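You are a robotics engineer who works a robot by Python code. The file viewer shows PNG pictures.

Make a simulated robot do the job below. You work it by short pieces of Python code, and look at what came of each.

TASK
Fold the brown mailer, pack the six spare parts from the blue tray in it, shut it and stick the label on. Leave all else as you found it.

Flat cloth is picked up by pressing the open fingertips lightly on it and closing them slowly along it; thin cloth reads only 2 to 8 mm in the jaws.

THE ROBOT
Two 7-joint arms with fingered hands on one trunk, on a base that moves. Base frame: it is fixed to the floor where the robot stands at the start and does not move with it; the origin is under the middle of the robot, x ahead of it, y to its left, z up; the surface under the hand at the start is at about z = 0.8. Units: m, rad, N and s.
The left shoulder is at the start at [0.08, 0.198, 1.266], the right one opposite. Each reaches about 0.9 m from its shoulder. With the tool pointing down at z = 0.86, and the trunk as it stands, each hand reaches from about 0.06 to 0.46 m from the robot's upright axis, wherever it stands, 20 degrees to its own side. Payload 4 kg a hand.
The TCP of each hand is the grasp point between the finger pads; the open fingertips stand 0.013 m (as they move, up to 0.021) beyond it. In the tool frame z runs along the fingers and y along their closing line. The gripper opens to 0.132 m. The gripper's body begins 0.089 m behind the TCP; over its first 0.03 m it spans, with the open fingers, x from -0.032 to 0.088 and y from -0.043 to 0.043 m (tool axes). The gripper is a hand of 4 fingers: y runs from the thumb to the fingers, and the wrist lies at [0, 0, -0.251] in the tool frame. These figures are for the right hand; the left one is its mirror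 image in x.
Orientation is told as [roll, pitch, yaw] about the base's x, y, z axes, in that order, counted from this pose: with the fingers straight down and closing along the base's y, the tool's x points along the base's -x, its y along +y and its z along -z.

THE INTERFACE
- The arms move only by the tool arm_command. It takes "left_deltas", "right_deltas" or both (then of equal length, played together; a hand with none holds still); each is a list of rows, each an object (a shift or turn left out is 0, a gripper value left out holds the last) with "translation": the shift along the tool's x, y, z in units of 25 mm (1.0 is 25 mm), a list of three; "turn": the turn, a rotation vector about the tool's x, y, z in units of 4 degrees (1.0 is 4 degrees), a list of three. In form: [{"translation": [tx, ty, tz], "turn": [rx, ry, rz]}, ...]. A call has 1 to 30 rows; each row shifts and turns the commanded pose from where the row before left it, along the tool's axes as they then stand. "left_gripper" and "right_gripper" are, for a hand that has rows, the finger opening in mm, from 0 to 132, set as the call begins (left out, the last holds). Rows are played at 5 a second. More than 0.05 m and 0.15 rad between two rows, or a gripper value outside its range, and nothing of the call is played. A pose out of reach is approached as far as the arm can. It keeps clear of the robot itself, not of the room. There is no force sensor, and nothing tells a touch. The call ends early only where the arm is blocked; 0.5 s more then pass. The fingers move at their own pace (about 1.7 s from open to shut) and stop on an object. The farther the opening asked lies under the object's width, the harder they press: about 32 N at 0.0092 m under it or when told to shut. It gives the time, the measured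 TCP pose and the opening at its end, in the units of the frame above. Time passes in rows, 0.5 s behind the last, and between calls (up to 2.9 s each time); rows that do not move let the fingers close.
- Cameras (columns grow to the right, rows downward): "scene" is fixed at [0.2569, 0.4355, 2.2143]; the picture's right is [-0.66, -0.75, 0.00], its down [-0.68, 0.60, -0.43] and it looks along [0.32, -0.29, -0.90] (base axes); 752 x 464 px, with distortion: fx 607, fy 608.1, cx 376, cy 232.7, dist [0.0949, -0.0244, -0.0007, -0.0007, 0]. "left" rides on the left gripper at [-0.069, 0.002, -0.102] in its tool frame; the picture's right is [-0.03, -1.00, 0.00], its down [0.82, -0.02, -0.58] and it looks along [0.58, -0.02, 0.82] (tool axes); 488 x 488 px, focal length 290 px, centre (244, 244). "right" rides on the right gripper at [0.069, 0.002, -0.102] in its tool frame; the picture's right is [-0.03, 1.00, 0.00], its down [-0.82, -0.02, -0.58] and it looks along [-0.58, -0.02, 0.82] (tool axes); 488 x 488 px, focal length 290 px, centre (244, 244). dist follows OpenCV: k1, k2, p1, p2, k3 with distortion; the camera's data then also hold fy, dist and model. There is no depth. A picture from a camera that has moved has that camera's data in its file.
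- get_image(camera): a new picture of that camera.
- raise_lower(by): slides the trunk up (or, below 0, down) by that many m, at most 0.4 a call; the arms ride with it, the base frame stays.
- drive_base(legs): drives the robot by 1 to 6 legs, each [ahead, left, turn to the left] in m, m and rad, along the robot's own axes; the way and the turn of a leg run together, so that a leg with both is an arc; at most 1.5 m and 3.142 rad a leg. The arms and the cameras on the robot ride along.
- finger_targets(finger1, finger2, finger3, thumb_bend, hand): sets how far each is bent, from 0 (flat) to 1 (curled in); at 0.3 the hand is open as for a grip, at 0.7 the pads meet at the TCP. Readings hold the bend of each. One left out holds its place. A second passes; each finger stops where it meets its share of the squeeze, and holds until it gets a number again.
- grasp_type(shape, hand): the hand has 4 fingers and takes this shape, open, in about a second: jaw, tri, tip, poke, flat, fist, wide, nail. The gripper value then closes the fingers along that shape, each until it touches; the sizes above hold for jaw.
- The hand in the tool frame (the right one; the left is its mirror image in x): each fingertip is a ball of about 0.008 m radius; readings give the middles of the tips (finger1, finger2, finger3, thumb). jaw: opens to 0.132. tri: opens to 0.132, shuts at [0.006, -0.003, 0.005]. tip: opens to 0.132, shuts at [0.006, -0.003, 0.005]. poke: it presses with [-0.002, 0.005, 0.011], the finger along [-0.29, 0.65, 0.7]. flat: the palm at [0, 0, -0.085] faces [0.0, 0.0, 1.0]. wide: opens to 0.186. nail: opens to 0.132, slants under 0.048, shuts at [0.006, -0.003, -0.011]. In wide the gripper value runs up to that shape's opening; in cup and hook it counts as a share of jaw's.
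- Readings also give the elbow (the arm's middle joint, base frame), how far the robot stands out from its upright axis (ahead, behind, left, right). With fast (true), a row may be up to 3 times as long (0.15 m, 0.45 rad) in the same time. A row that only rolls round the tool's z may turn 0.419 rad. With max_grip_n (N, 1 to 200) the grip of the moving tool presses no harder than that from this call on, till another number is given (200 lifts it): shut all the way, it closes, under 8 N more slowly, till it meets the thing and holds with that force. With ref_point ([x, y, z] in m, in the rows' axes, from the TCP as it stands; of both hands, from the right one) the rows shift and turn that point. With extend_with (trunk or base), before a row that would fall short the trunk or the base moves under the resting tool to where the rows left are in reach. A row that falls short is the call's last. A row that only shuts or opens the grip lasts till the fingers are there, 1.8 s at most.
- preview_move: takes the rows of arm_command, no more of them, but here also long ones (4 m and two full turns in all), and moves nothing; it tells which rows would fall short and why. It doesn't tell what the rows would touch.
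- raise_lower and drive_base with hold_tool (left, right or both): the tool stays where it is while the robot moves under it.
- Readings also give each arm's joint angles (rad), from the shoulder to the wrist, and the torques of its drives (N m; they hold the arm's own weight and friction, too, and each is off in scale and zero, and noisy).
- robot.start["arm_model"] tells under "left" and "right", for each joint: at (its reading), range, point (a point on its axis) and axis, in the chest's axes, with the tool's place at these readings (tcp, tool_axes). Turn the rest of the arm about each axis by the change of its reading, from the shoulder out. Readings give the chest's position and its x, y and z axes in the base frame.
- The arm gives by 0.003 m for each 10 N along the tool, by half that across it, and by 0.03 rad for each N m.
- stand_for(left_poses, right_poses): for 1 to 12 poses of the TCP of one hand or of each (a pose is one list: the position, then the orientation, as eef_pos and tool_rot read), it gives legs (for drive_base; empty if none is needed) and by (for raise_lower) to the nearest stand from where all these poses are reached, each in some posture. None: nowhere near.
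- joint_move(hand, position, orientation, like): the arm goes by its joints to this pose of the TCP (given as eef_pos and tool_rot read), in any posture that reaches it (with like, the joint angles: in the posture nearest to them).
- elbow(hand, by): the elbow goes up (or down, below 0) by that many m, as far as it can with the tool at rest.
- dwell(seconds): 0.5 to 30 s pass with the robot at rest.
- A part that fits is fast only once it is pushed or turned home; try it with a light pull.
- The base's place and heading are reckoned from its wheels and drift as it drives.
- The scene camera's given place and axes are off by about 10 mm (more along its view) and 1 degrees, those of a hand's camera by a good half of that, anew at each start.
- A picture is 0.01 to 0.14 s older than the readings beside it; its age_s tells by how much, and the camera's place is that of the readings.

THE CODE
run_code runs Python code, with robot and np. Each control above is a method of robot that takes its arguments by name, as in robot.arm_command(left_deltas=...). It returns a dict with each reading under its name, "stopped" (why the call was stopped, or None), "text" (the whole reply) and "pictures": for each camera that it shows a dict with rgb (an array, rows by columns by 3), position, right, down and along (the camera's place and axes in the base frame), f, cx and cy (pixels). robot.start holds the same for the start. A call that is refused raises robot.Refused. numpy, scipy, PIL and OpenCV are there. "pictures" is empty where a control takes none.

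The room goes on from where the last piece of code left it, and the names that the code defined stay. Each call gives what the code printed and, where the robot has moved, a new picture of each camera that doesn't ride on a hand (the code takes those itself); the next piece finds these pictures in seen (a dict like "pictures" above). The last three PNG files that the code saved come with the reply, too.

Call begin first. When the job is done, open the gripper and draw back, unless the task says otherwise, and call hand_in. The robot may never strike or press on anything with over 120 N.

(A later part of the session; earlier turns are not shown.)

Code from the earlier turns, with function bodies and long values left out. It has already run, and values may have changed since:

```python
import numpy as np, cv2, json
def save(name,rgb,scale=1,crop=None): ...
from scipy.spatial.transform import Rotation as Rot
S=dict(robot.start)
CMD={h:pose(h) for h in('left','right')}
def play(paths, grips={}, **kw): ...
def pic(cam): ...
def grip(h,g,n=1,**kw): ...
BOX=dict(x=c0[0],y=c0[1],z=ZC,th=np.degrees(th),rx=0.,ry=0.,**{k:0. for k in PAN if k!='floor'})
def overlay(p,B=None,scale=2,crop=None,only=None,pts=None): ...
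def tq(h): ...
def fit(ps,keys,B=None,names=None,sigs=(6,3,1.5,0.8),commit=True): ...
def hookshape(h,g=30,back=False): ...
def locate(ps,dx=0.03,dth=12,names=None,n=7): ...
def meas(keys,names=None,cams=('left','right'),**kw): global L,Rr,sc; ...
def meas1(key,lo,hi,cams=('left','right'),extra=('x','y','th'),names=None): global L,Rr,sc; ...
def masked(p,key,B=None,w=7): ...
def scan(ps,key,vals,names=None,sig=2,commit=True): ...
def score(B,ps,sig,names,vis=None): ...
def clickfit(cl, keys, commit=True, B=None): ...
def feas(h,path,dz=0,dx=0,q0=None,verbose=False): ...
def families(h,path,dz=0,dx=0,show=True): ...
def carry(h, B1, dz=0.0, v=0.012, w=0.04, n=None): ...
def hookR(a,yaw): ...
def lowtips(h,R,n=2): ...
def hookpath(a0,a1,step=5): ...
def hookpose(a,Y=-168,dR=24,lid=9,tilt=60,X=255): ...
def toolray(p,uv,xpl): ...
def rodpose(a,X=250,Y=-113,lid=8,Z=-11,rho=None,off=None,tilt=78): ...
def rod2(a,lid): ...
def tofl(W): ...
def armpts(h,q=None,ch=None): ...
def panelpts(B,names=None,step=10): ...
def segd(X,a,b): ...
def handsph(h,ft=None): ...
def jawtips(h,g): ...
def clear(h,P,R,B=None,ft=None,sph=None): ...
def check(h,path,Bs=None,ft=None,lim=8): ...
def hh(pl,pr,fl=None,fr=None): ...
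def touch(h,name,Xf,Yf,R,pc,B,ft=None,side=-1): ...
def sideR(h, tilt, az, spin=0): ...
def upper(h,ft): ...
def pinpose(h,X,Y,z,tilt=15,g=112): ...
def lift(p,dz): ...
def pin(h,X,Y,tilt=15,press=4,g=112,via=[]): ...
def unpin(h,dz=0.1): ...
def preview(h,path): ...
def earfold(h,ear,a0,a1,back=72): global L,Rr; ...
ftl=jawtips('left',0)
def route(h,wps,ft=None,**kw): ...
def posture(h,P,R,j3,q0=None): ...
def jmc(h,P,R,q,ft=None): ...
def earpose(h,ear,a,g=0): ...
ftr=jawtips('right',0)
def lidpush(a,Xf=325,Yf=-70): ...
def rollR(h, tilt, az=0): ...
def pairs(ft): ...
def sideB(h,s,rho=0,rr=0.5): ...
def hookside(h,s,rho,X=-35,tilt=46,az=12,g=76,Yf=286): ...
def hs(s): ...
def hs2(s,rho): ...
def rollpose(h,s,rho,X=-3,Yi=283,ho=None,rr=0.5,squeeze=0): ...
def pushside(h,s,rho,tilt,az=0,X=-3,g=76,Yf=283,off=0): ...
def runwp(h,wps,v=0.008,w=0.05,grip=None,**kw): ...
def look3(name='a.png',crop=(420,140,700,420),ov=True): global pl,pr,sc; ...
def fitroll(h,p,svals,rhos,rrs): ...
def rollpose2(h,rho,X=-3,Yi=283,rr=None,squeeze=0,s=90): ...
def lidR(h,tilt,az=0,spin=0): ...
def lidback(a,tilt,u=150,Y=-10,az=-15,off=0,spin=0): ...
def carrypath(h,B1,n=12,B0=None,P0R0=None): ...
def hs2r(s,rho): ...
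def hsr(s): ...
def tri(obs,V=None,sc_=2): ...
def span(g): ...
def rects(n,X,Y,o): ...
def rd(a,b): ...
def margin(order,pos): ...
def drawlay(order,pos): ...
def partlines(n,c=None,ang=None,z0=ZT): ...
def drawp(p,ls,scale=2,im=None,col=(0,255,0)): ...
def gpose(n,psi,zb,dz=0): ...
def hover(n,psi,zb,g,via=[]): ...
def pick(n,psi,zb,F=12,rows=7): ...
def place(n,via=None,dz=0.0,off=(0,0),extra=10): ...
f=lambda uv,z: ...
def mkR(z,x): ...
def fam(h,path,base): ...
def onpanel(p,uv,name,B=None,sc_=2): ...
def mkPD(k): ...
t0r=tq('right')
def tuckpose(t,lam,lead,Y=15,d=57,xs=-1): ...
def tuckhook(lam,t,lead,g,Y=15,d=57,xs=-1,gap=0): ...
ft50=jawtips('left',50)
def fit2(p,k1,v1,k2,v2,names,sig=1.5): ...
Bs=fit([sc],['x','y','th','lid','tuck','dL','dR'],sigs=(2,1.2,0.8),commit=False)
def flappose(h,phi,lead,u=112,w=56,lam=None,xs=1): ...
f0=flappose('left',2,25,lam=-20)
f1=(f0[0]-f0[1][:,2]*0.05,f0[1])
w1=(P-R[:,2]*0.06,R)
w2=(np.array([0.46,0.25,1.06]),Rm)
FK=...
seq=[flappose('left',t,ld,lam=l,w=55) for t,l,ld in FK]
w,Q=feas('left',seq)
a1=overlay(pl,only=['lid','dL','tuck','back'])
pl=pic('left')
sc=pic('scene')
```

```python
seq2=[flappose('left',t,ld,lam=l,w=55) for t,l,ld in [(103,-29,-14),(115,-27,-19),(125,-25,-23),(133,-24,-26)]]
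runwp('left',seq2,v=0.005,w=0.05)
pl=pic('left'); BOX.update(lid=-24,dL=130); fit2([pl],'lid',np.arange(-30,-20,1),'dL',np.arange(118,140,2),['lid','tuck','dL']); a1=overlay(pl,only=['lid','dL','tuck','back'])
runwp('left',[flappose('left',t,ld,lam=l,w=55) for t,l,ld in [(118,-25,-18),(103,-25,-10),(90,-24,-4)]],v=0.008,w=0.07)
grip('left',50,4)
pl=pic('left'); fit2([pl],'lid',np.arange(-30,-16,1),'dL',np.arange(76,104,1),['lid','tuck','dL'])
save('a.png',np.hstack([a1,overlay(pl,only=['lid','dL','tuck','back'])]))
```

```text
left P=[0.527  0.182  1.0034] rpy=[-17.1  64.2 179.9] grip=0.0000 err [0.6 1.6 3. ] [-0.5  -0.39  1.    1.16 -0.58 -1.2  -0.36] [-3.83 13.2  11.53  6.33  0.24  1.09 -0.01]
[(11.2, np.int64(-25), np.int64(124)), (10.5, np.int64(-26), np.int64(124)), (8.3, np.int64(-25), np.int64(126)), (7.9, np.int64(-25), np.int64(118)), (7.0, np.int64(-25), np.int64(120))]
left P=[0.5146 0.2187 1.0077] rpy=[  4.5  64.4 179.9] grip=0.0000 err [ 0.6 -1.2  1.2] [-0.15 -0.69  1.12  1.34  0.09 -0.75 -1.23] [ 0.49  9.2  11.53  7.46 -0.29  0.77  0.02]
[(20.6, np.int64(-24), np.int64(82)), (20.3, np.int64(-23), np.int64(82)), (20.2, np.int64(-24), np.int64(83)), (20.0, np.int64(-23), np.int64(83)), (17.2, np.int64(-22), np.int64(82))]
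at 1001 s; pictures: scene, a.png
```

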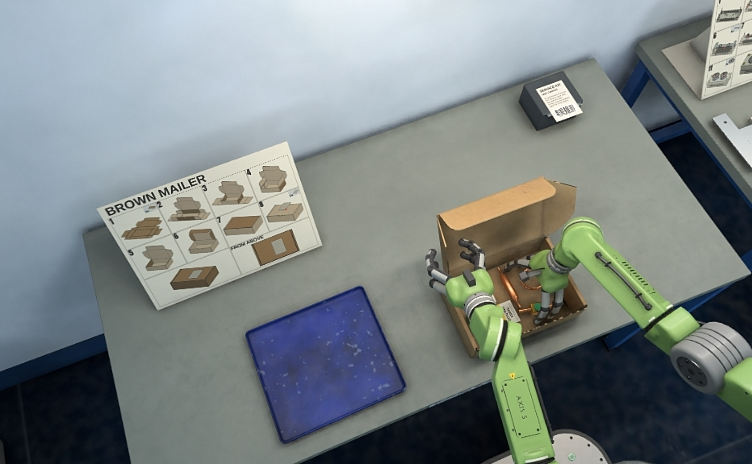

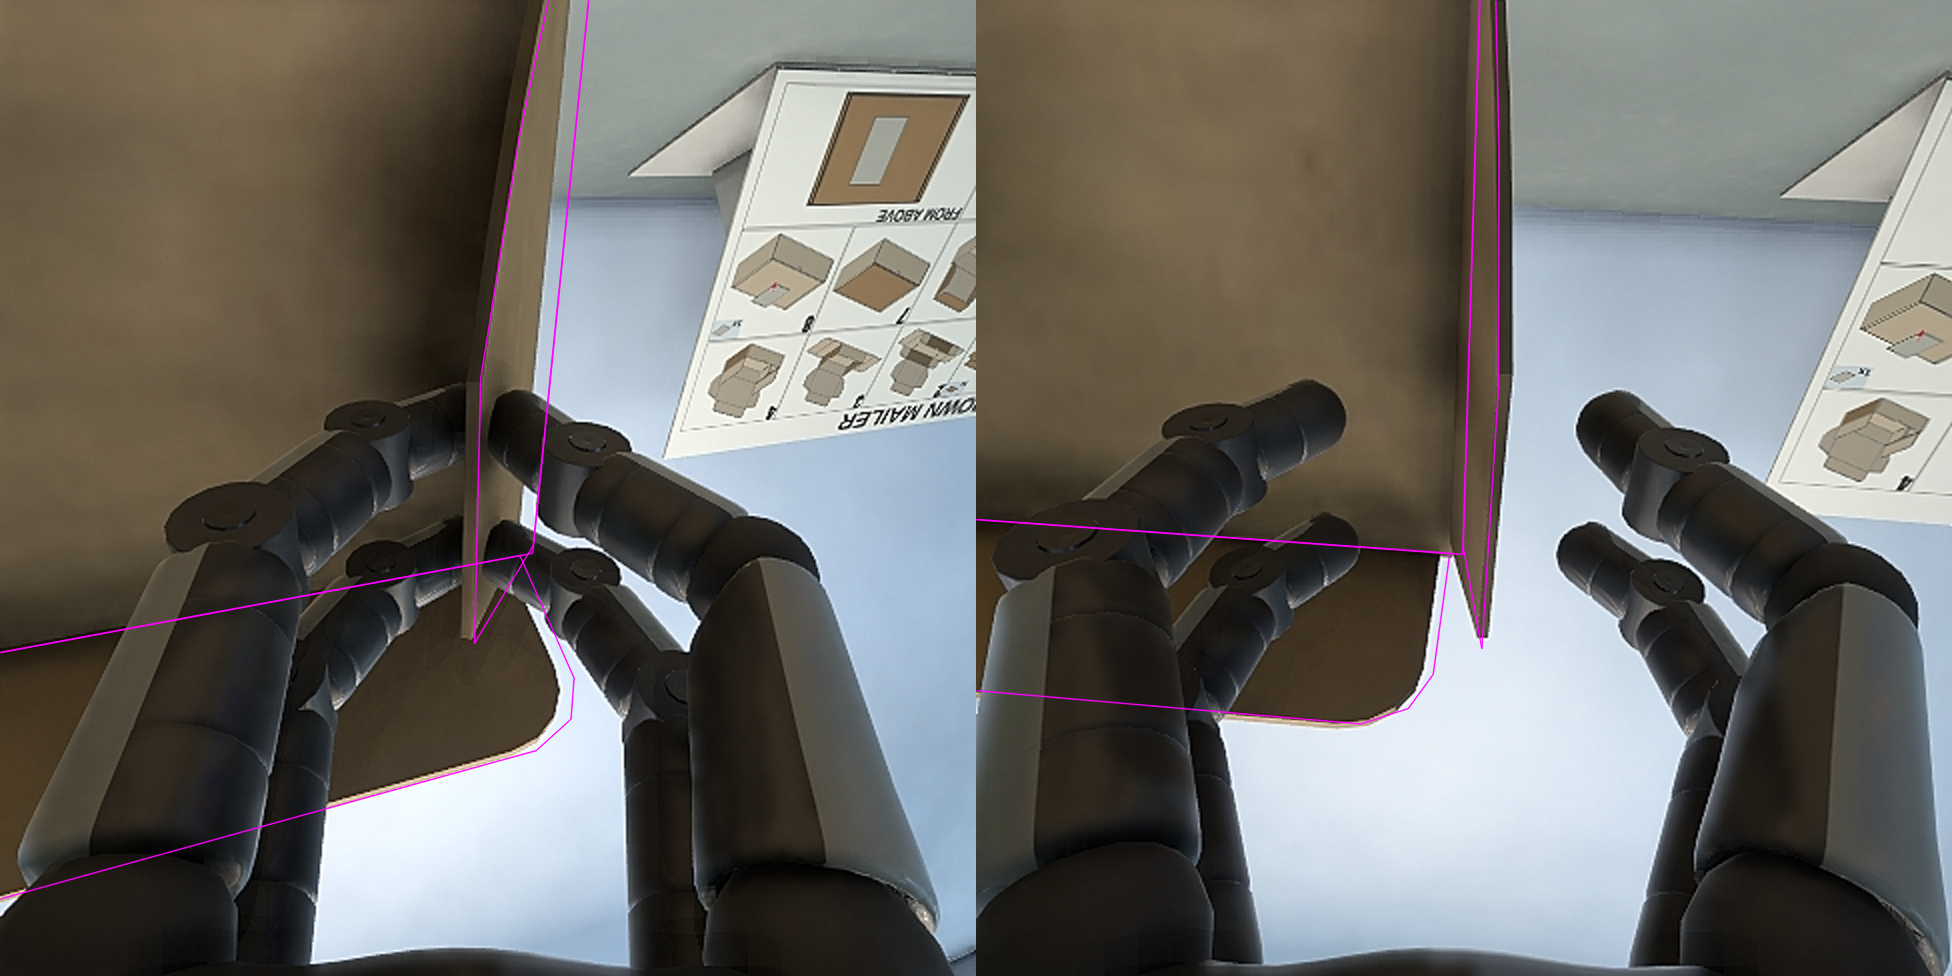

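```python
Bq=fit([pl],['y','lid','dL'],B={**BOX,'y':BOX['y']-0.003,'dL':79},names=['lid','tuck','dL'],sigs=(1.5,0.8),commit=False)
runwp('left',[flappose('left',84,0,lam=-24,w=55)],v=0.008)
grip('left',0,9,max_grip_n=25)
runwp('left',[flappose('left',t,ld,lam=l,w=55) for t,l,ld in [(100,-26,-10),(115,-26,-19),(128,-25,-24),(141,-24,-31)]],v=0.005,w=0.05)
pl=pic('left'); BOX.update(lid=-25,dL=133); a1=overlay(pl,only=['lid','dL','tuck','back'])
runwp('left',[flappose('left',t,ld,lam=l,w=55) for t,l,ld in [(124,-25,-20),(108,-25,-12),(94,-24,-6)]],v=0.008,w=0.07)
grip('left',50,4)
pl=pic('left'); Bq=fit([pl],['y','lid','dL'],B={**Bq,'dL':88},names=['lid','tuck','dL'],sigs=(2,1.2,0.8),commit=False)
save('a.png',np.hstack([a1,overlay(pl,Bq,only=['lid','dL','tuck','back'])]))
```

```text
fit {'y': 0.0868, 'lid': -23.5, 'dL': 81.0} 26.7
left P=[0.5139 0.2255 1.0074] rpy=[   6.6   64.  -179.7] grip=0.0495 err [-0.4 -0.2  1.1] [-0.11 -0.69  1.12  1.33  0.21 -0.75 -1.34] [ 0.07  7.76 10.33  6.52  0.12  0.76 -0.06]
left P=[0.5306 0.1759 1.002 ] rpy=[ -19.5   63.9 -179.3] grip=0.0000 err [-0.7  1.   4.1] [-0.53 -0.32  0.98  1.08 -0.61 -1.28 -0.27] [-2.02 12.23 10.03  5.13  0.23  0.98  0.01]
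left P=[0.5131 0.217  1.0069] rpy=[  1.8  63.7 179.5] grip=0.0000 err [-0.8  1.1  0.4] [-0.19 -0.68  1.13  1.31 -0.03 -0.77 -1.11] [ 1.39  8.13 11.1   7.66 -0.26  0.55  0.  ]
fit {'y': 0.0838, 'lid': -22.9, 'dL': 87.3} 14.5
at 1013 s; pictures: scene, a.png
```

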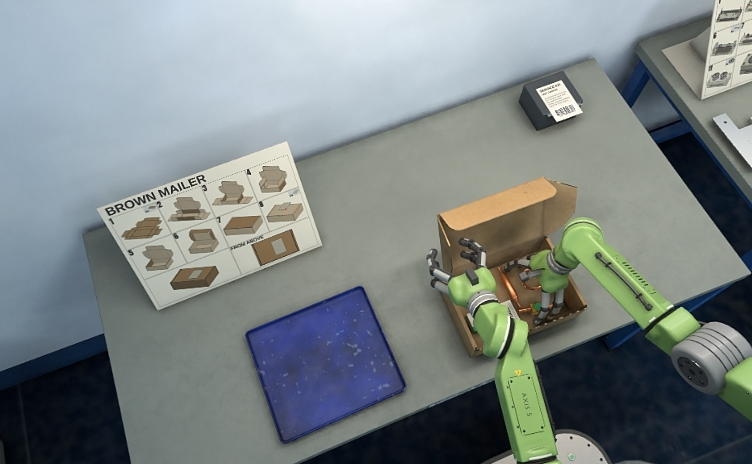

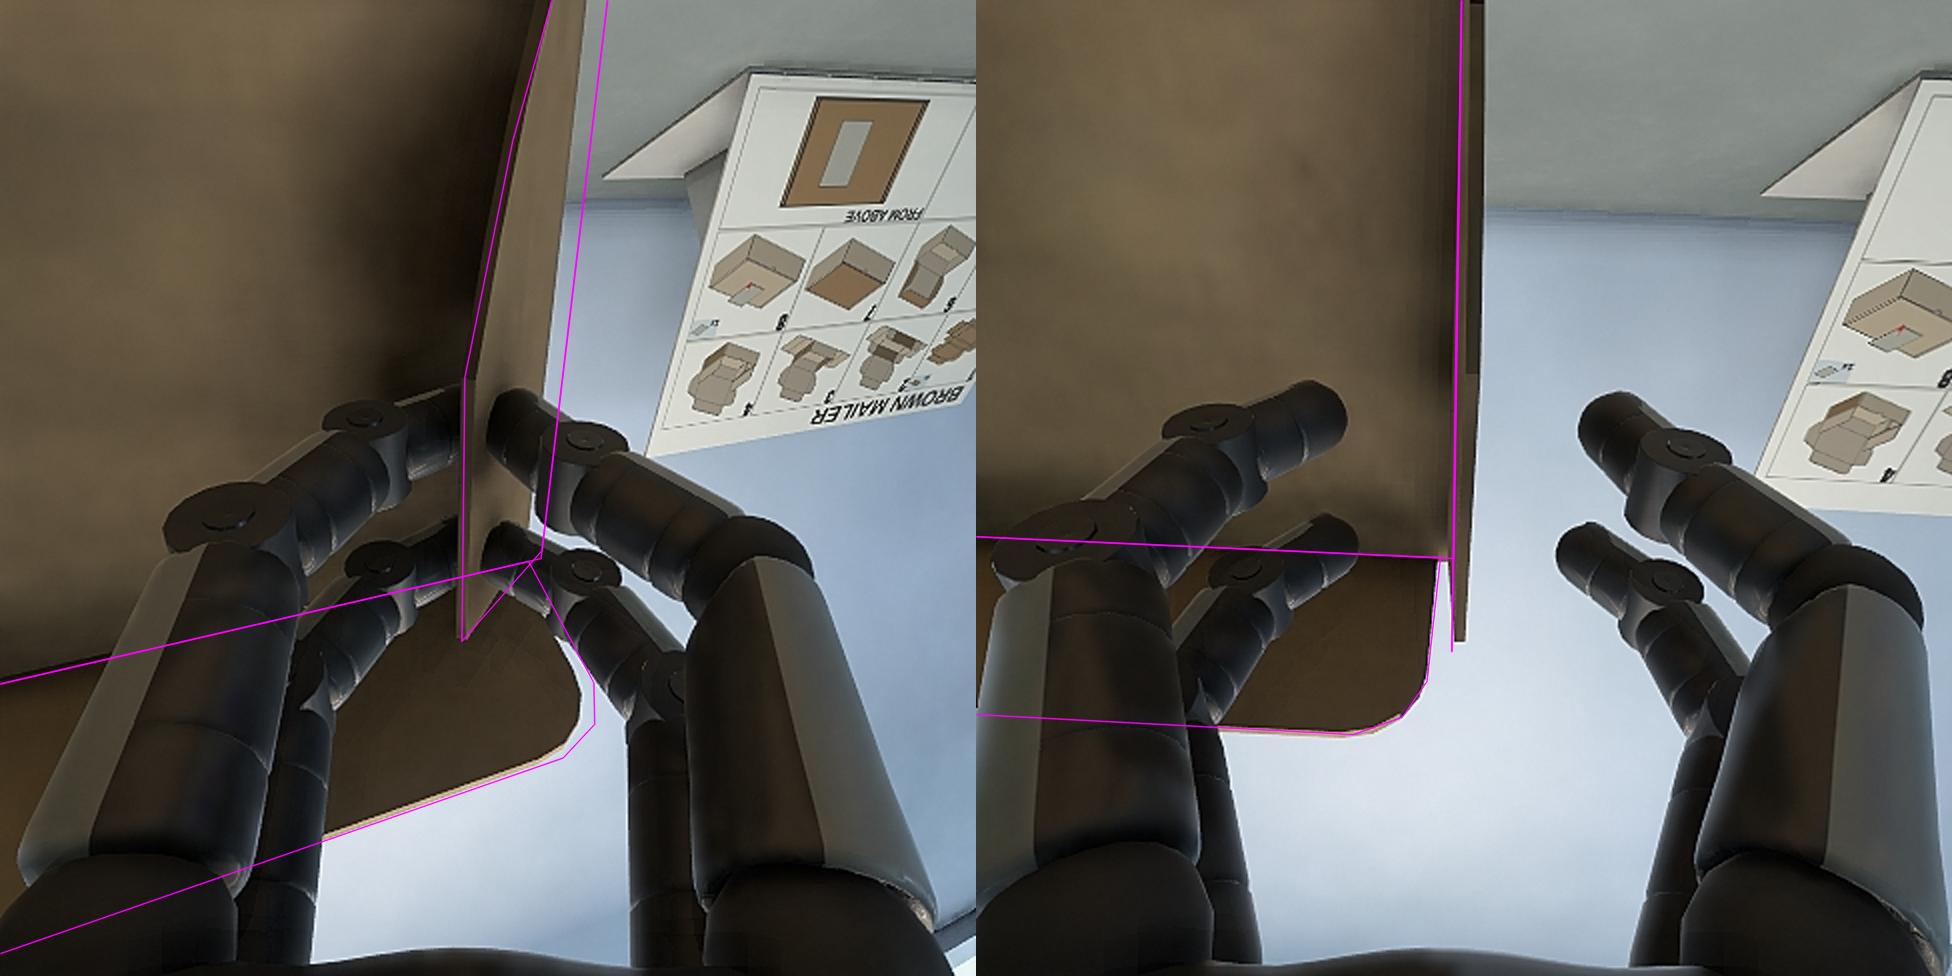

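```python
def flapangle(p,uv,h='left',w=70):
    # angle of a dust flap from a point on its straight outer edge (inner face)
    k='dL' if h=='left' else 'dR'; best=[]
    for a in np.arange(60,140,0.5):
        q=onpanel(p,[uv],k,{**Bq,k:a})[0]; best.append((abs(abs(q[1])-130-w),a))
    return min(best)
s3=[flappose('left',t,ld,lam=l,w=55) for t,l,ld in [(103,-26,-11),(118,-26,-19),(133,-25,-26),(148,-24,-35)]]
print([hh(p,CMD['right'],ftl,None) for p in s3[2:]])
runwp('left',[flappose('left',90,-3,lam=-23.5,w=55)],v=0.008)
grip('left',0,9,max_grip_n=25)
runwp('left',s3,v=0.005,w=0.05)
pl=pic('left'); a1=overlay(pl,{**Bq,'lid':-25,'dL':135},only=['lid','dL','tuck','back'])
runwp('left',[flappose('left',t,ld,lam=l,w=55) for t,l,ld in [(130,-25,-24),(112,-25,-14),(97,-24,-7)]],v=0.008,w=0.07)
grip('left',50,4)
pl=pic('left'); sc=pic('scene'); Bq=fit([pl],['y','lid','dL'],B={**Bq,'dL':90},names=['lid','tuck','dL'],sigs=(2,1.2,0.8),commit=False)
save('a.png',np.hstack([a1,overlay(pl,Bq,only=['lid','dL','tuck','back'])]))
```

```text
[(51, 'cam', 'cam'), (27, 'cam', 'cam')]
left P=[0.5129 0.2203 1.0073] rpy=[  2.8  64.6 179.3] grip=0.0505 err [0.1 0.6 0.9] [-0.17 -0.69  1.13  1.32  0.02 -0.74 -1.17] [-0.34  7.83 10.03  6.47 -0.06  0.72 -0.02]
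left P=[0.5358 0.1735 0.9994] rpy=[ -23.    63.9 -179.7] grip=0.0015 err [-0.4  2.9  3.8] [-0.56 -0.25  0.95  1.   -0.65 -1.34 -0.2 ] [-2.7  12.28  9.24  4.36  0.46  1.09 -0.02]
left P=[0.5149 0.2134 1.0075] rpy=[   0.6   64.3 -179.8] grip=0.0012 err [0.8 0.6 1.1] [-0.23 -0.68  1.13  1.3  -0.13 -0.77 -1.  ] [ 1.16  5.76  9.33  6.36 -0.19  0.17 -0.06]
fit {'y': 0.0834, 'lid': -22.7, 'dL': 89.9} 15.6
at 1027 s; pictures: scene, a.png
```

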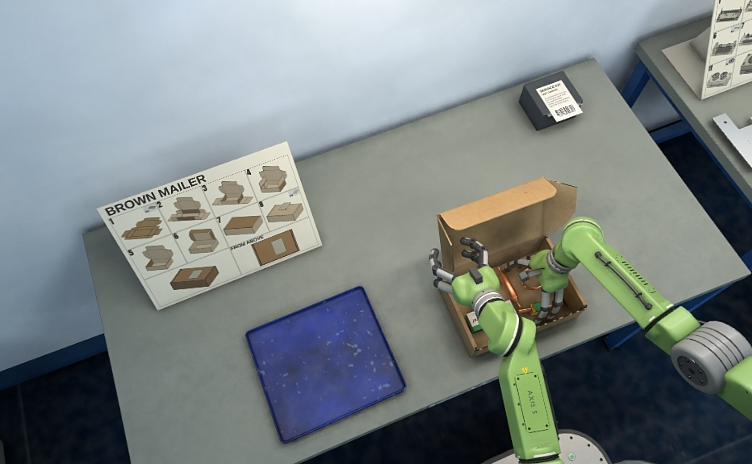

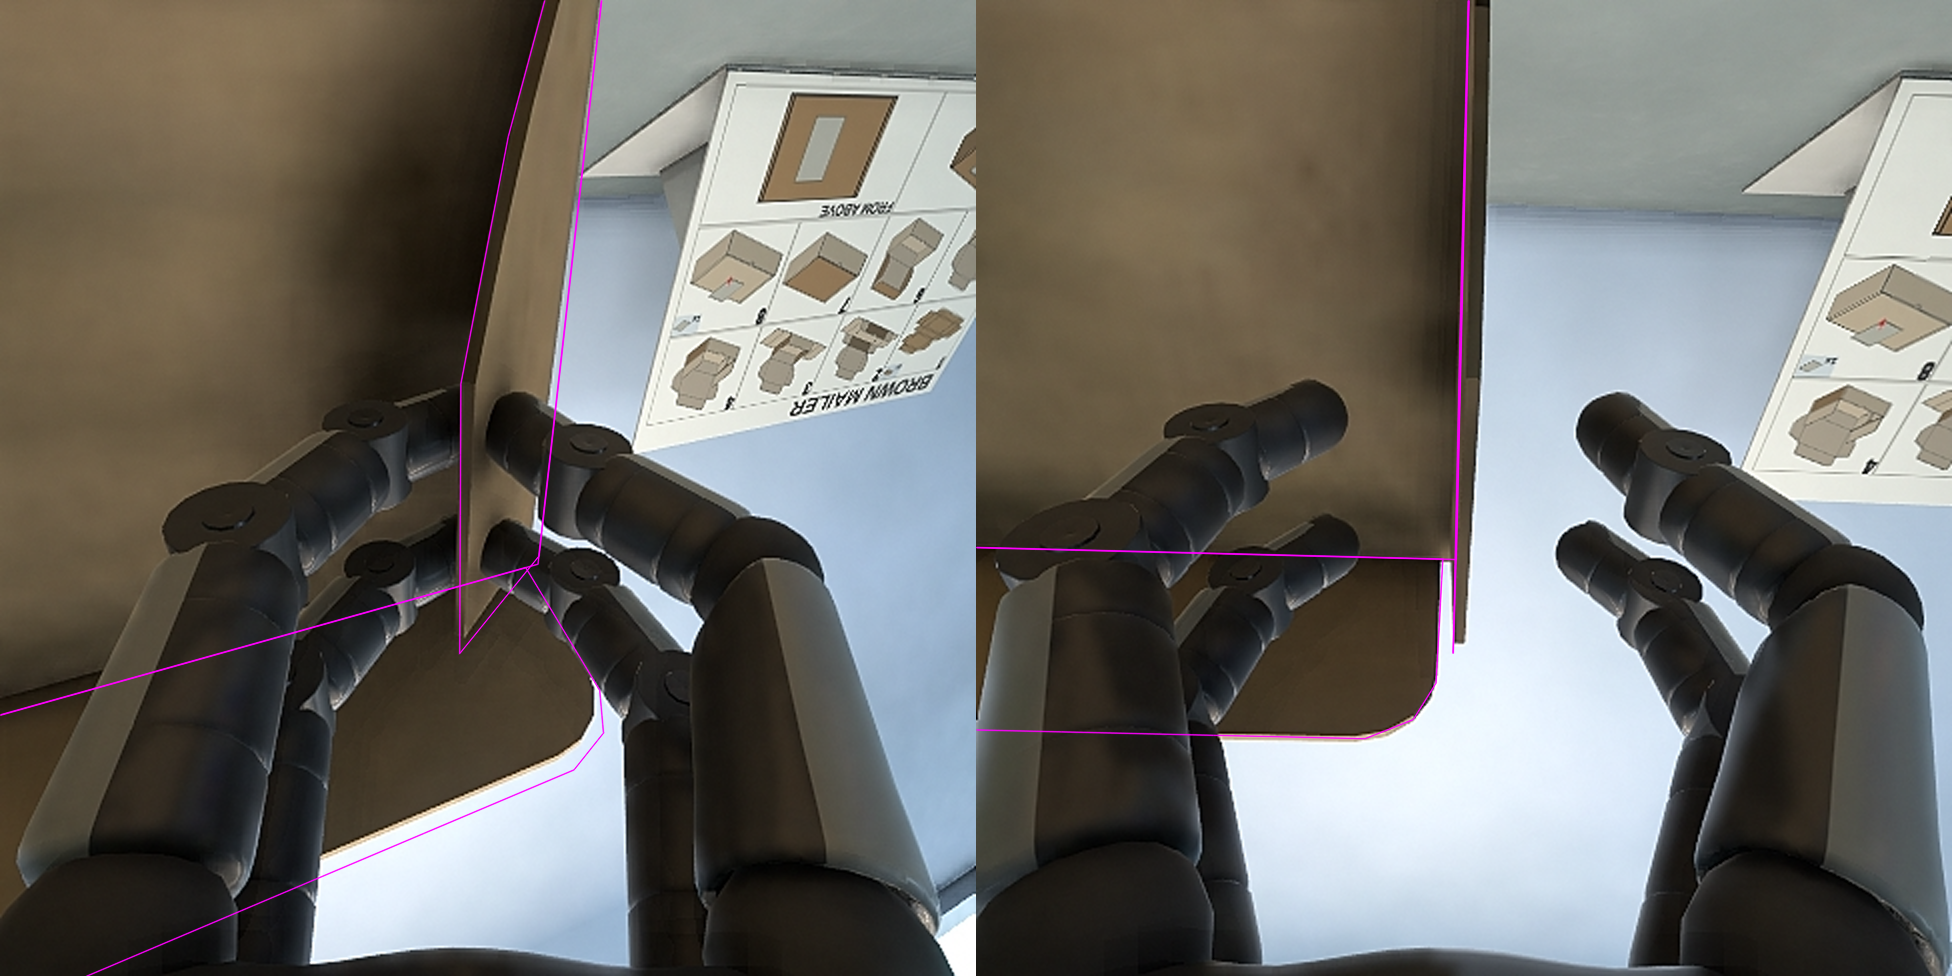

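```python
Bs=fit([sc],['x','y','th','lid','tuck','dR'],B={**Bs,'lid':-23,'tuck':87,'dL':89},sigs=(2,1.2,0.8),commit=False)
BOX.update(y=0.0845,lid=-22.8,dL=89,tuck=85)
P,R=CMD['left']; w1=(P-R[:,2]*0.065,R)
T0=tuckpose(85,-22.8,-20,Y=55,d=55); T1=(T0[0]-T0[1][:,2]*0.05,T0[1])
FKR=[(40,-23,15),(55,-23,9),(70,-23,2),(85,-23,-5),(100,-23,-11),(115,-23,-19),(130,-23,-26),(146,-23,-34)]
seqR=[flappose('right',t,ld,lam=l,w=55,xs=-1) for t,l,ld in FKR]
print('cam',seqR[0][1]@[0.069,0,0],[hh(T0,p,ftl,ftr) for p in seqR[3:]])
w,Q=feas('right',[flappose('right',30,20,lam=-23,xs=-1)]+seqR); print(w); print(Q.round(2))
ok=route('left',[w1,T1,T0],ft50,v=0.025,w=0.1)
pl=pic('left'); pr=pic('right'); save('a.png',np.hstack([overlay(pl,only=['lid','dR','tuck','back']),overlay(pr,only=['floor'])]))
```

```text
fit {'x': 0.4226, 'y': 0.0861, 'th': -0.8, 'lid': -23.1, 'tuck': 91.7, 'dR': 38.4} 57.9
cam [-0.0292  0.0001 -0.0625] [(133, 'mid1', 'mid1'), (112, 'mid1', 'mid1'), (94, 'mid1', 'prox1'), (68, 'prox1', 'body'), (44, 'prox1', 'body')]
0.00020268454409251243
[[ 0.38 -0.12  0.68  1.13  1.57 -1.42 -2.16]
 [ 0.34 -0.23  0.73  1.24  1.44 -1.31 -2.12]
 [ 0.24 -0.39  0.79  1.38  1.18 -1.1  -2.01]
 [ 0.11 -0.5   0.84  1.46  0.85 -0.92 -1.84]
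 [-0.04 -0.57  0.9   1.48  0.43 -0.8  -1.52]
 [-0.22 -0.57  0.92  1.45 -0.07 -0.81 -1.05]
 [-0.35 -0.5   0.9   1.4  -0.35 -0.94 -0.72]
 [-0.47 -0.38  0.86  1.31 -0.53 -1.13 -0.45]
 [-0.55 -0.22  0.8   1.16 -0.64 -1.3  -0.25]]
  clearance left 22 {}
left P=[0.5422 0.1399 1.0752] rpy=[-40.   -0.2  89.6] grip=0.0505 err [-1.3  0.7  0.2] [-0.35 -0.23  1.39  0.89  0.27 -1.66 -2.33]
at 1031 s; pictures: scene, a.png
```

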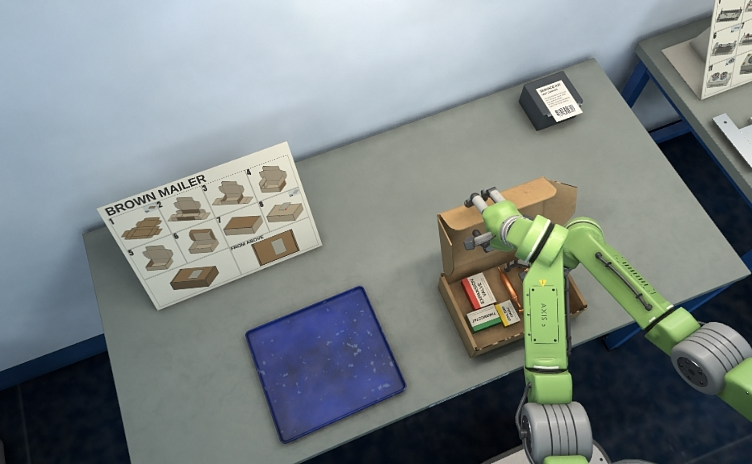

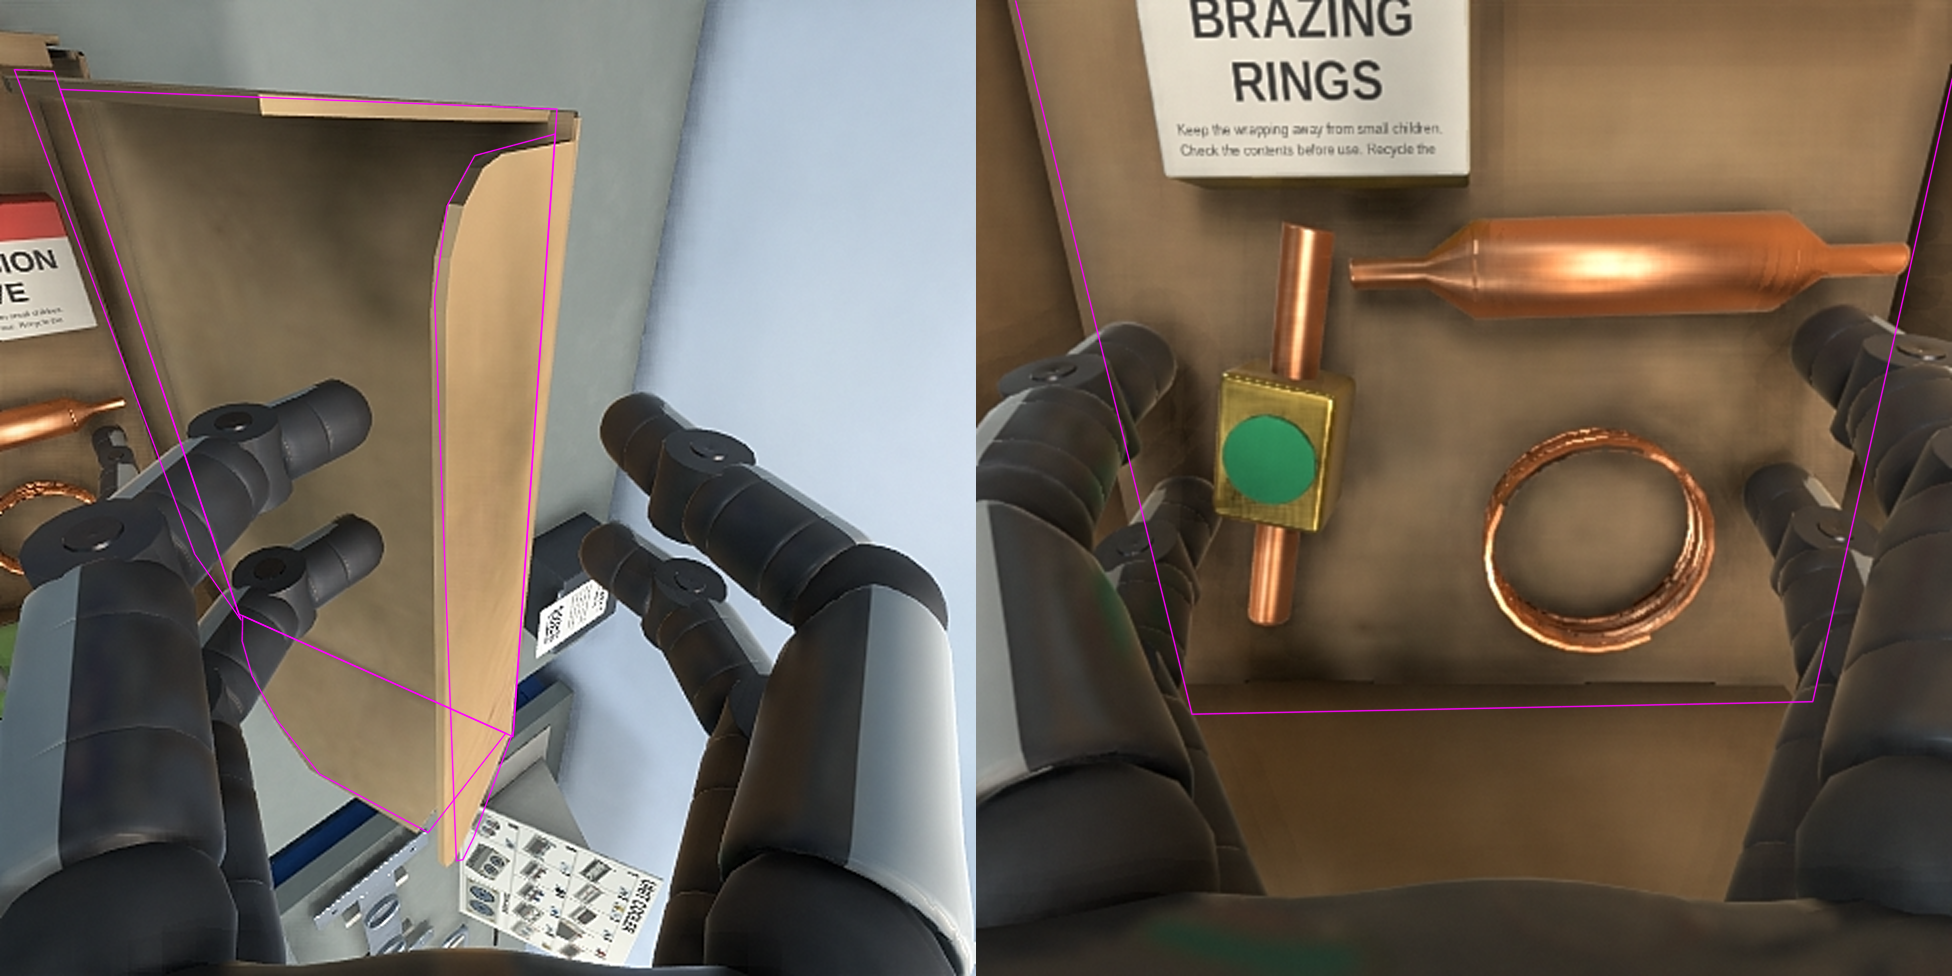

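```python
fit([pl],['x','y','th','lid','tuck','dR'],B={**BOX,'th':-1.6,'tuck':88},names=['lid','tuck','dR','dL'],sigs=(2,1.2,0.8))
runwp('left',[tuckpose(BOX['tuck'],BOX['lid'],-22,Y=55,d=54)],v=0.005)
grip('left',0,9,max_grip_n=28); print(S['left_grip_width'],tq('left'))
unpin('right',0.10)
F0=flappose('right',BOX['dR'],18,xs=-1,w=55); F1=(F0[0]-F0[1][:,2]*0.05,F0[1])
P,R=CMD['right']; Rm=R@Rot.from_rotvec(0.5*Rot.from_matrix(R.T@F0[1]).as_rotvec()).as_matrix()
ft50r=jawtips('right',50)
w1=(np.array([0.38,-0.03,0.96]),R@Rot.from_rotvec(0.15*Rot.from_matrix(R.T@F0[1]).as_rotvec()).as_matrix()); w2=(np.array([0.42,-0.13,0.98]),Rm)
grip('right',50,5,max_grip_n=None) if False else play({'right':[CMD['right']]*5},{'right':50})
ok=route('right',[w1,w2,F1,F0],ft50r,v=0.025,w=0.1)
pl=pic('left'); pr=pic('right'); save('a.png',np.hstack([overlay(pl,only=['lid','dR','tuck','back']),overlay(pr,only=['lid','dR','tuck','back'])]))
```

```text
fit {'x': 0.4274, 'y': 0.0866, 'th': -2.1, 'lid': -21.8, 'tuck': 89.6, 'dR': 27.2} 59.1
left P=[0.5464 0.1375 1.0703] rpy=[-43.9   0.3  87.9] grip=0.0505 err [ 0.9  0.1 -0.8] [-0.35 -0.28  1.35  0.95  0.22 -1.54 -2.39] [ 0.29 14.89 11.92  6.12 -0.01  0.42 -0.09]
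0.0 [-0.4  11.73 10.59  5.04  0.13  0.   -0.06]
right P=[0.4167 0.0367 0.8272] rpy=[  0.2  15.  -90.2] grip=0.1221 err [-1.4  2.2 -0.3]
right P=[0.4168 0.0351 0.9118] rpy=[  0.2  15.  -90.2] grip=0.1230 err [-1.3  0.7 -0.7]
  clearance right 27 {}
STOPPED: stopped in row 11 (right hand): the arm was blocked (arm near the robot's body); the commanded pose is now the measured one
  !! stopped in row 11 (right hand): the arm was blocked (arm near the robot's body); the commanded pose is now the measured one
right P=[ 0.4017 -0.0862  0.9712] rpy=[ 28.7  -4.  -55.9] grip=0.0503 err [-134.6   13.7  -22. ] [ 0.1  -0.71  1.28  1.41  0.87 -1.88 -0.06]
at 1044 s; pictures: scene, a.png
```

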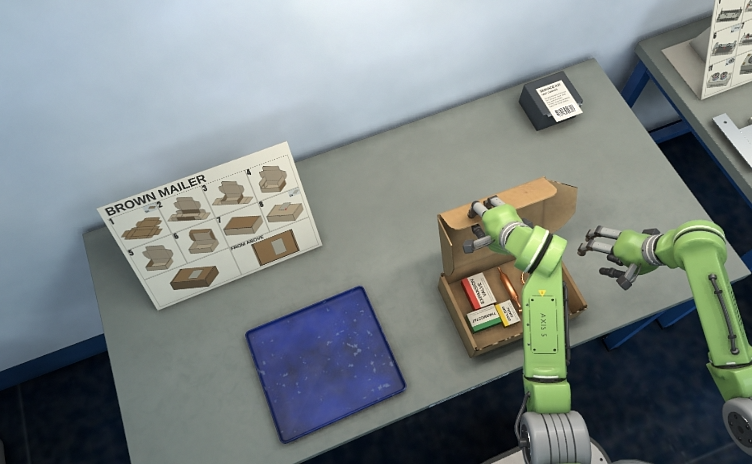

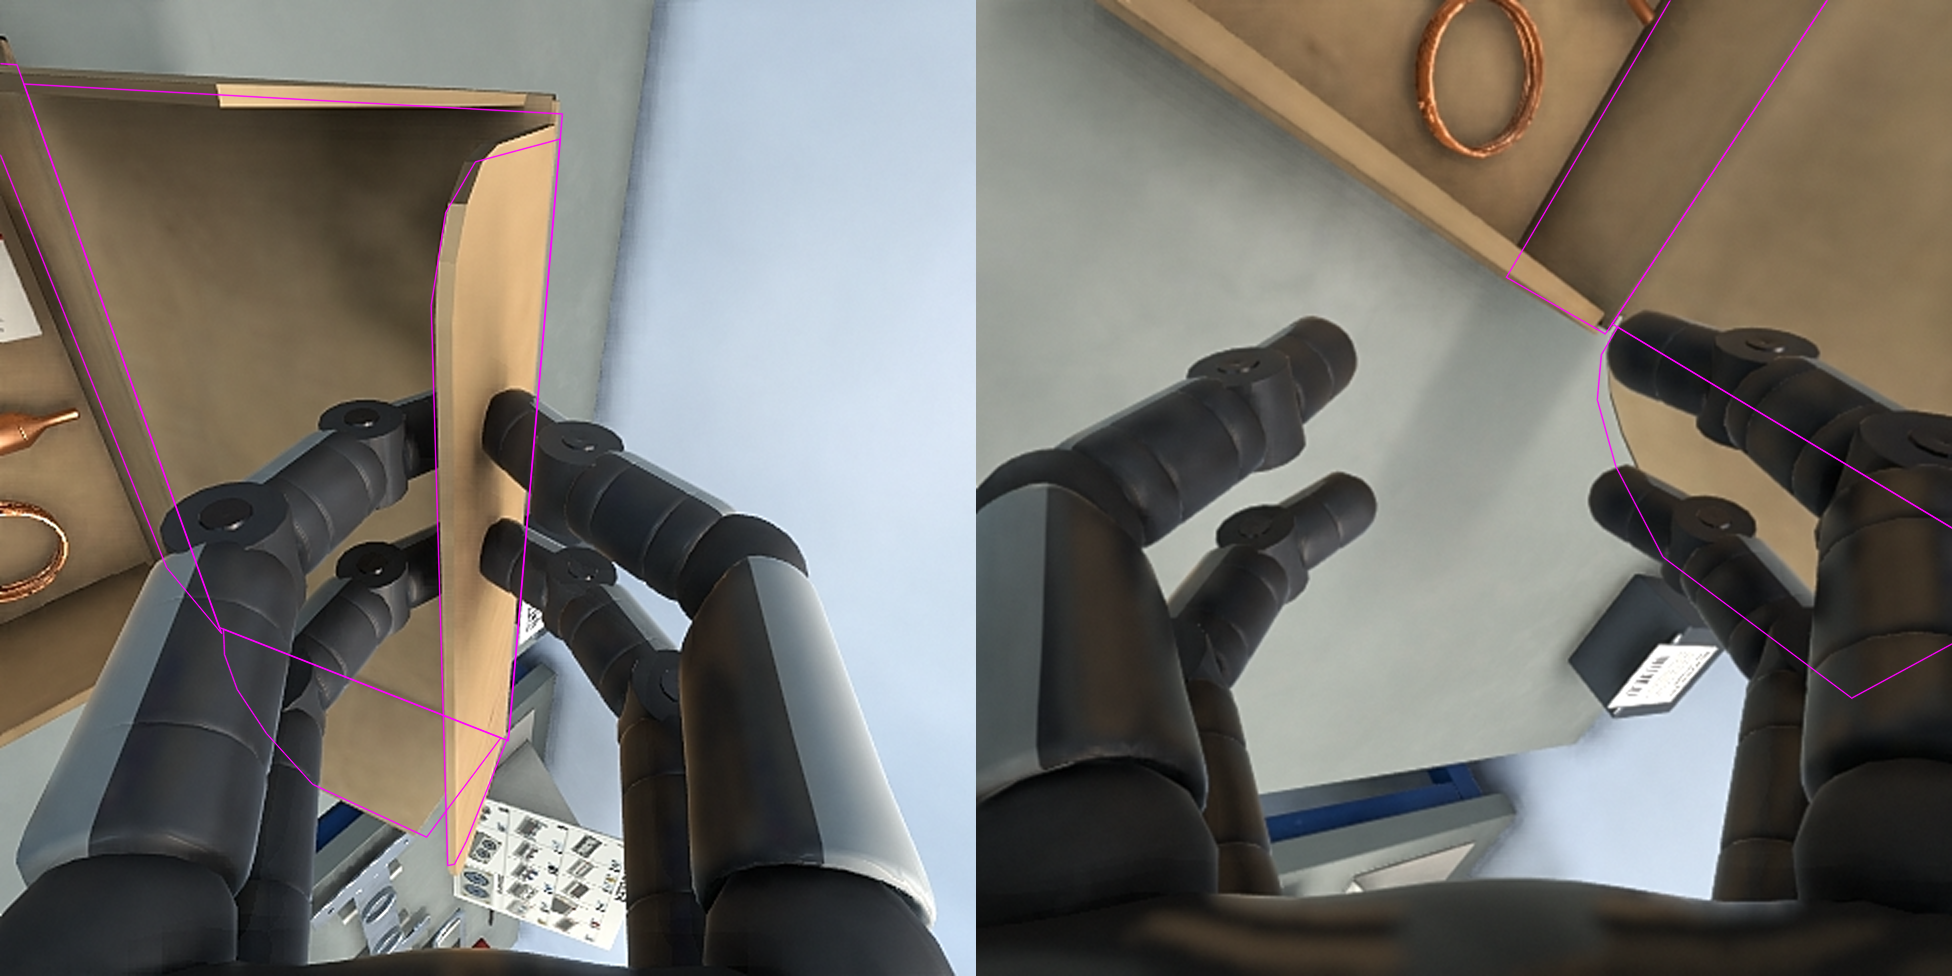

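```python
P,R=CMD['right']
def slerp(A,B,t): return A@Rot.from_rotvec(t*Rot.from_matrix(A.T@B).as_rotvec()).as_matrix()
wps=[(np.array([0.445,-0.14,0.965]),R),(np.array([0.485,-0.17,0.99]),slerp(R,F0[1],0.5)),F1,F0]
pth=route('right',wps,ft50r,v=0.025,w=0.1,run=False); w,Q=feas('right',pth); print(w,Q[:,:2].round(2).tolist())
if Q[2:,1].min()>-0.66:
    ok=route('right',wps,ft50r,v=0.025,w=0.1)
    pl=pic('left'); pr=pic('right'); save('a.png',np.hstack([overlay(pl,only=['lid','dR','tuck','back']),overlay(pr,only=['lid','dR','tuck','back'])]))
```

```text
clearance right 21 {}
4.792390085076255e-06 [[0.15, -0.62], [0.2, -0.55], [0.24, -0.47], [0.26, -0.47], [0.28, -0.47], [0.31, -0.47], [0.34, -0.46], [0.37, -0.44], [0.4, -0.42], [0.43, -0.4], [0.46, -0.37], [0.47, -0.36], [0.48, -0.34], [0.49, -0.32], [0.49, -0.29], [0.5, -0.26], [0.51, -0.23], [0.51, -0.19], [0.51, -0.15], [0.45, -0.11], [0.4, -0.07]]
  clearance right 21 {}
right P=[ 0.5342 -0.0995  0.9936] rpy=[ 44.9 -66.3  -2.1] grip=0.0503 err [-2.1  0.3  0.4] [ 0.4  -0.09  0.64  1.14  1.65 -1.48 -2.18]
at 1049 s; pictures: scene, a.png
```

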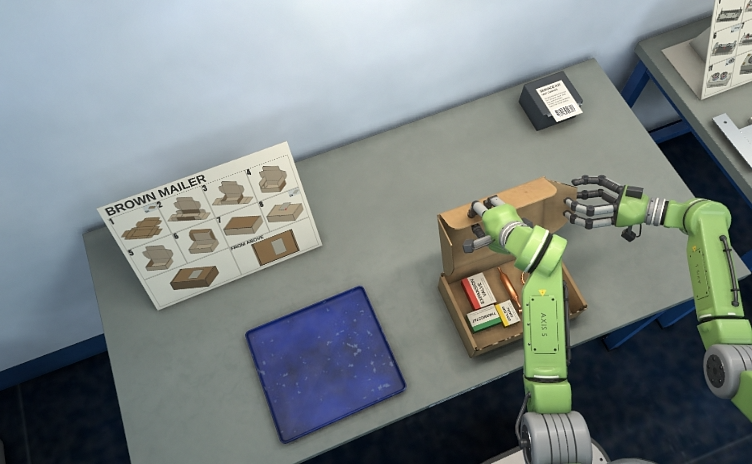

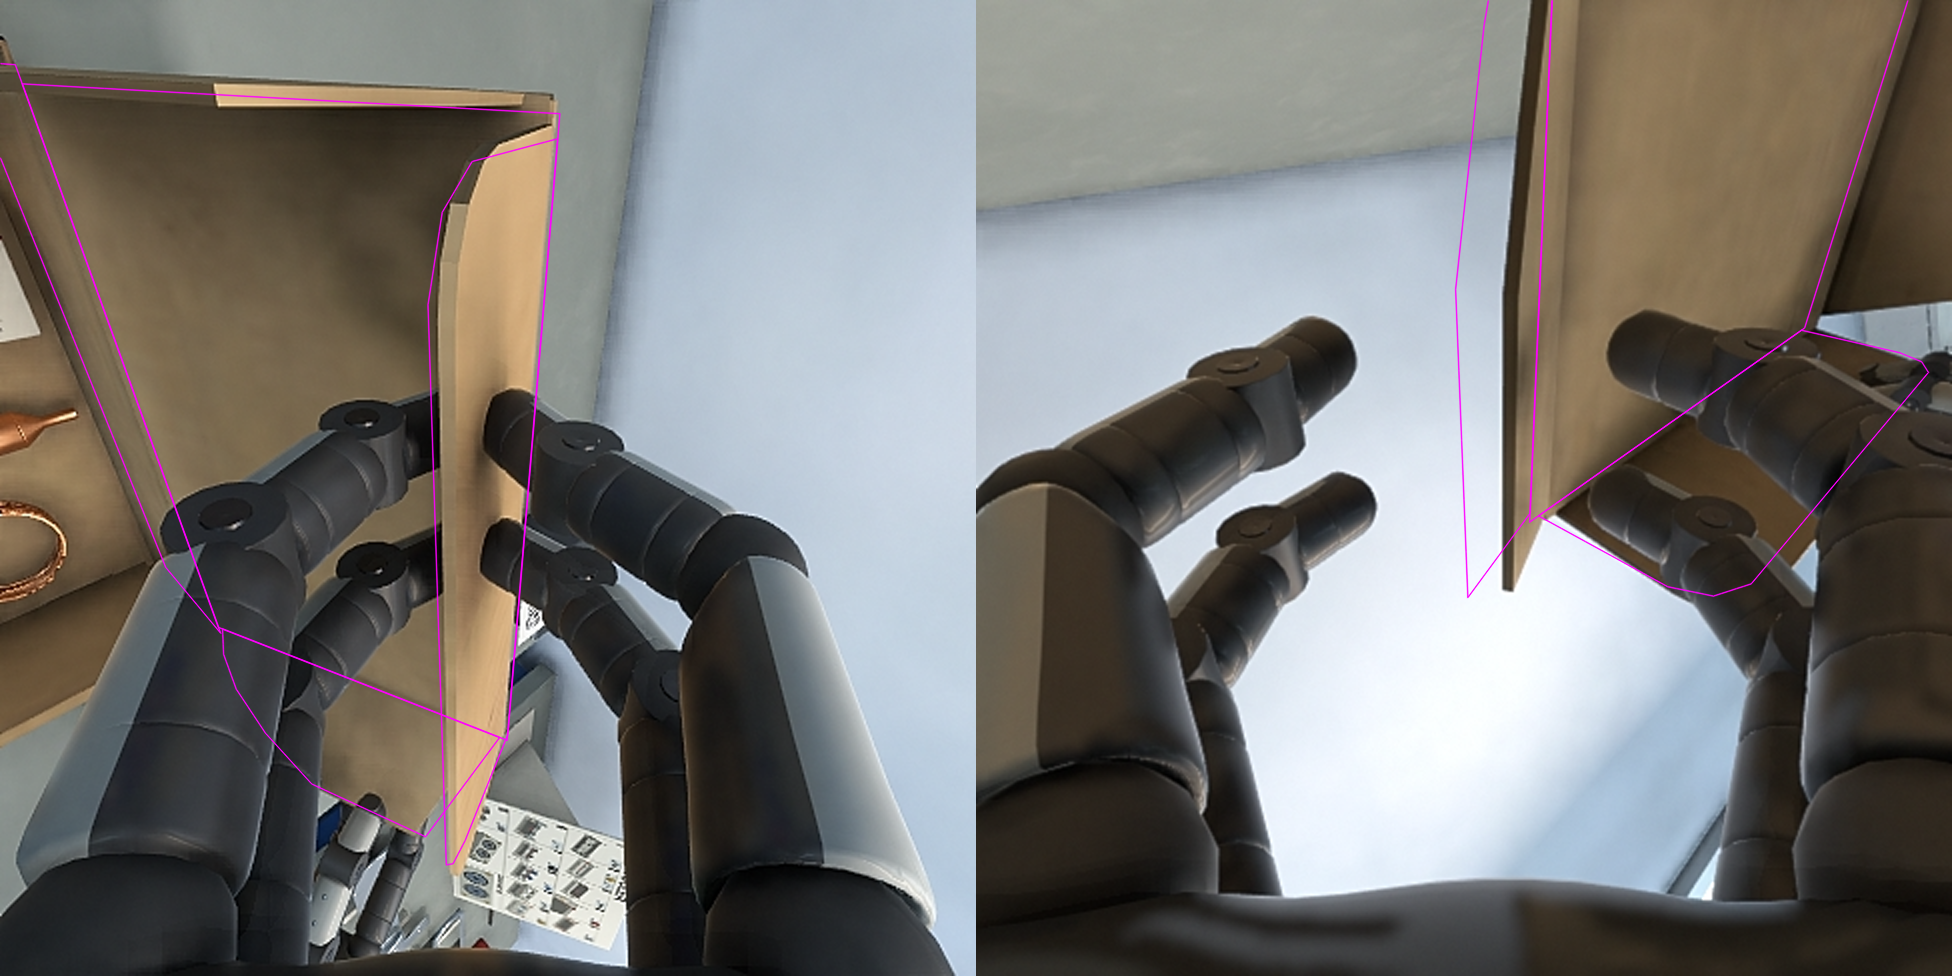

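```python
BL=dict(BOX)
fit([pr],['x','y','dR'],B={**BOX,'x':BOX['x']-0.005,'y':BOX['y']+0.004,'dR':31},names=['lid','tuck','dR'],sigs=(2,1.2,0.8))
a0=overlay(pr,only=['lid','dR','tuck','back'])
lam=BOX['lid']
runwp('right',[flappose('right',BOX['dR'],18,xs=-1,w=55)],v=0.005)
grip('right',0,9,max_grip_n=25)
pr=pic('right'); save('a.png',np.hstack([a0,overlay(pr,only=['lid','dR','tuck','back'])]))
```

```text
fit {'x': 0.4246, 'y': 0.0927, 'dR': 31.0} 32.8
right P=[ 0.5302 -0.0915  0.9966] rpy=[ 41.4 -66.1  -2.6] grip=0.0503 err [-0.3  0.3  2.1] [ 0.37 -0.17  0.67  1.23  1.56 -1.4  -2.15] [-0.99  9.17 11.68  5.42  1.28  0.36 -0.04]
at 1053 s; pictures: scene, a.png
```

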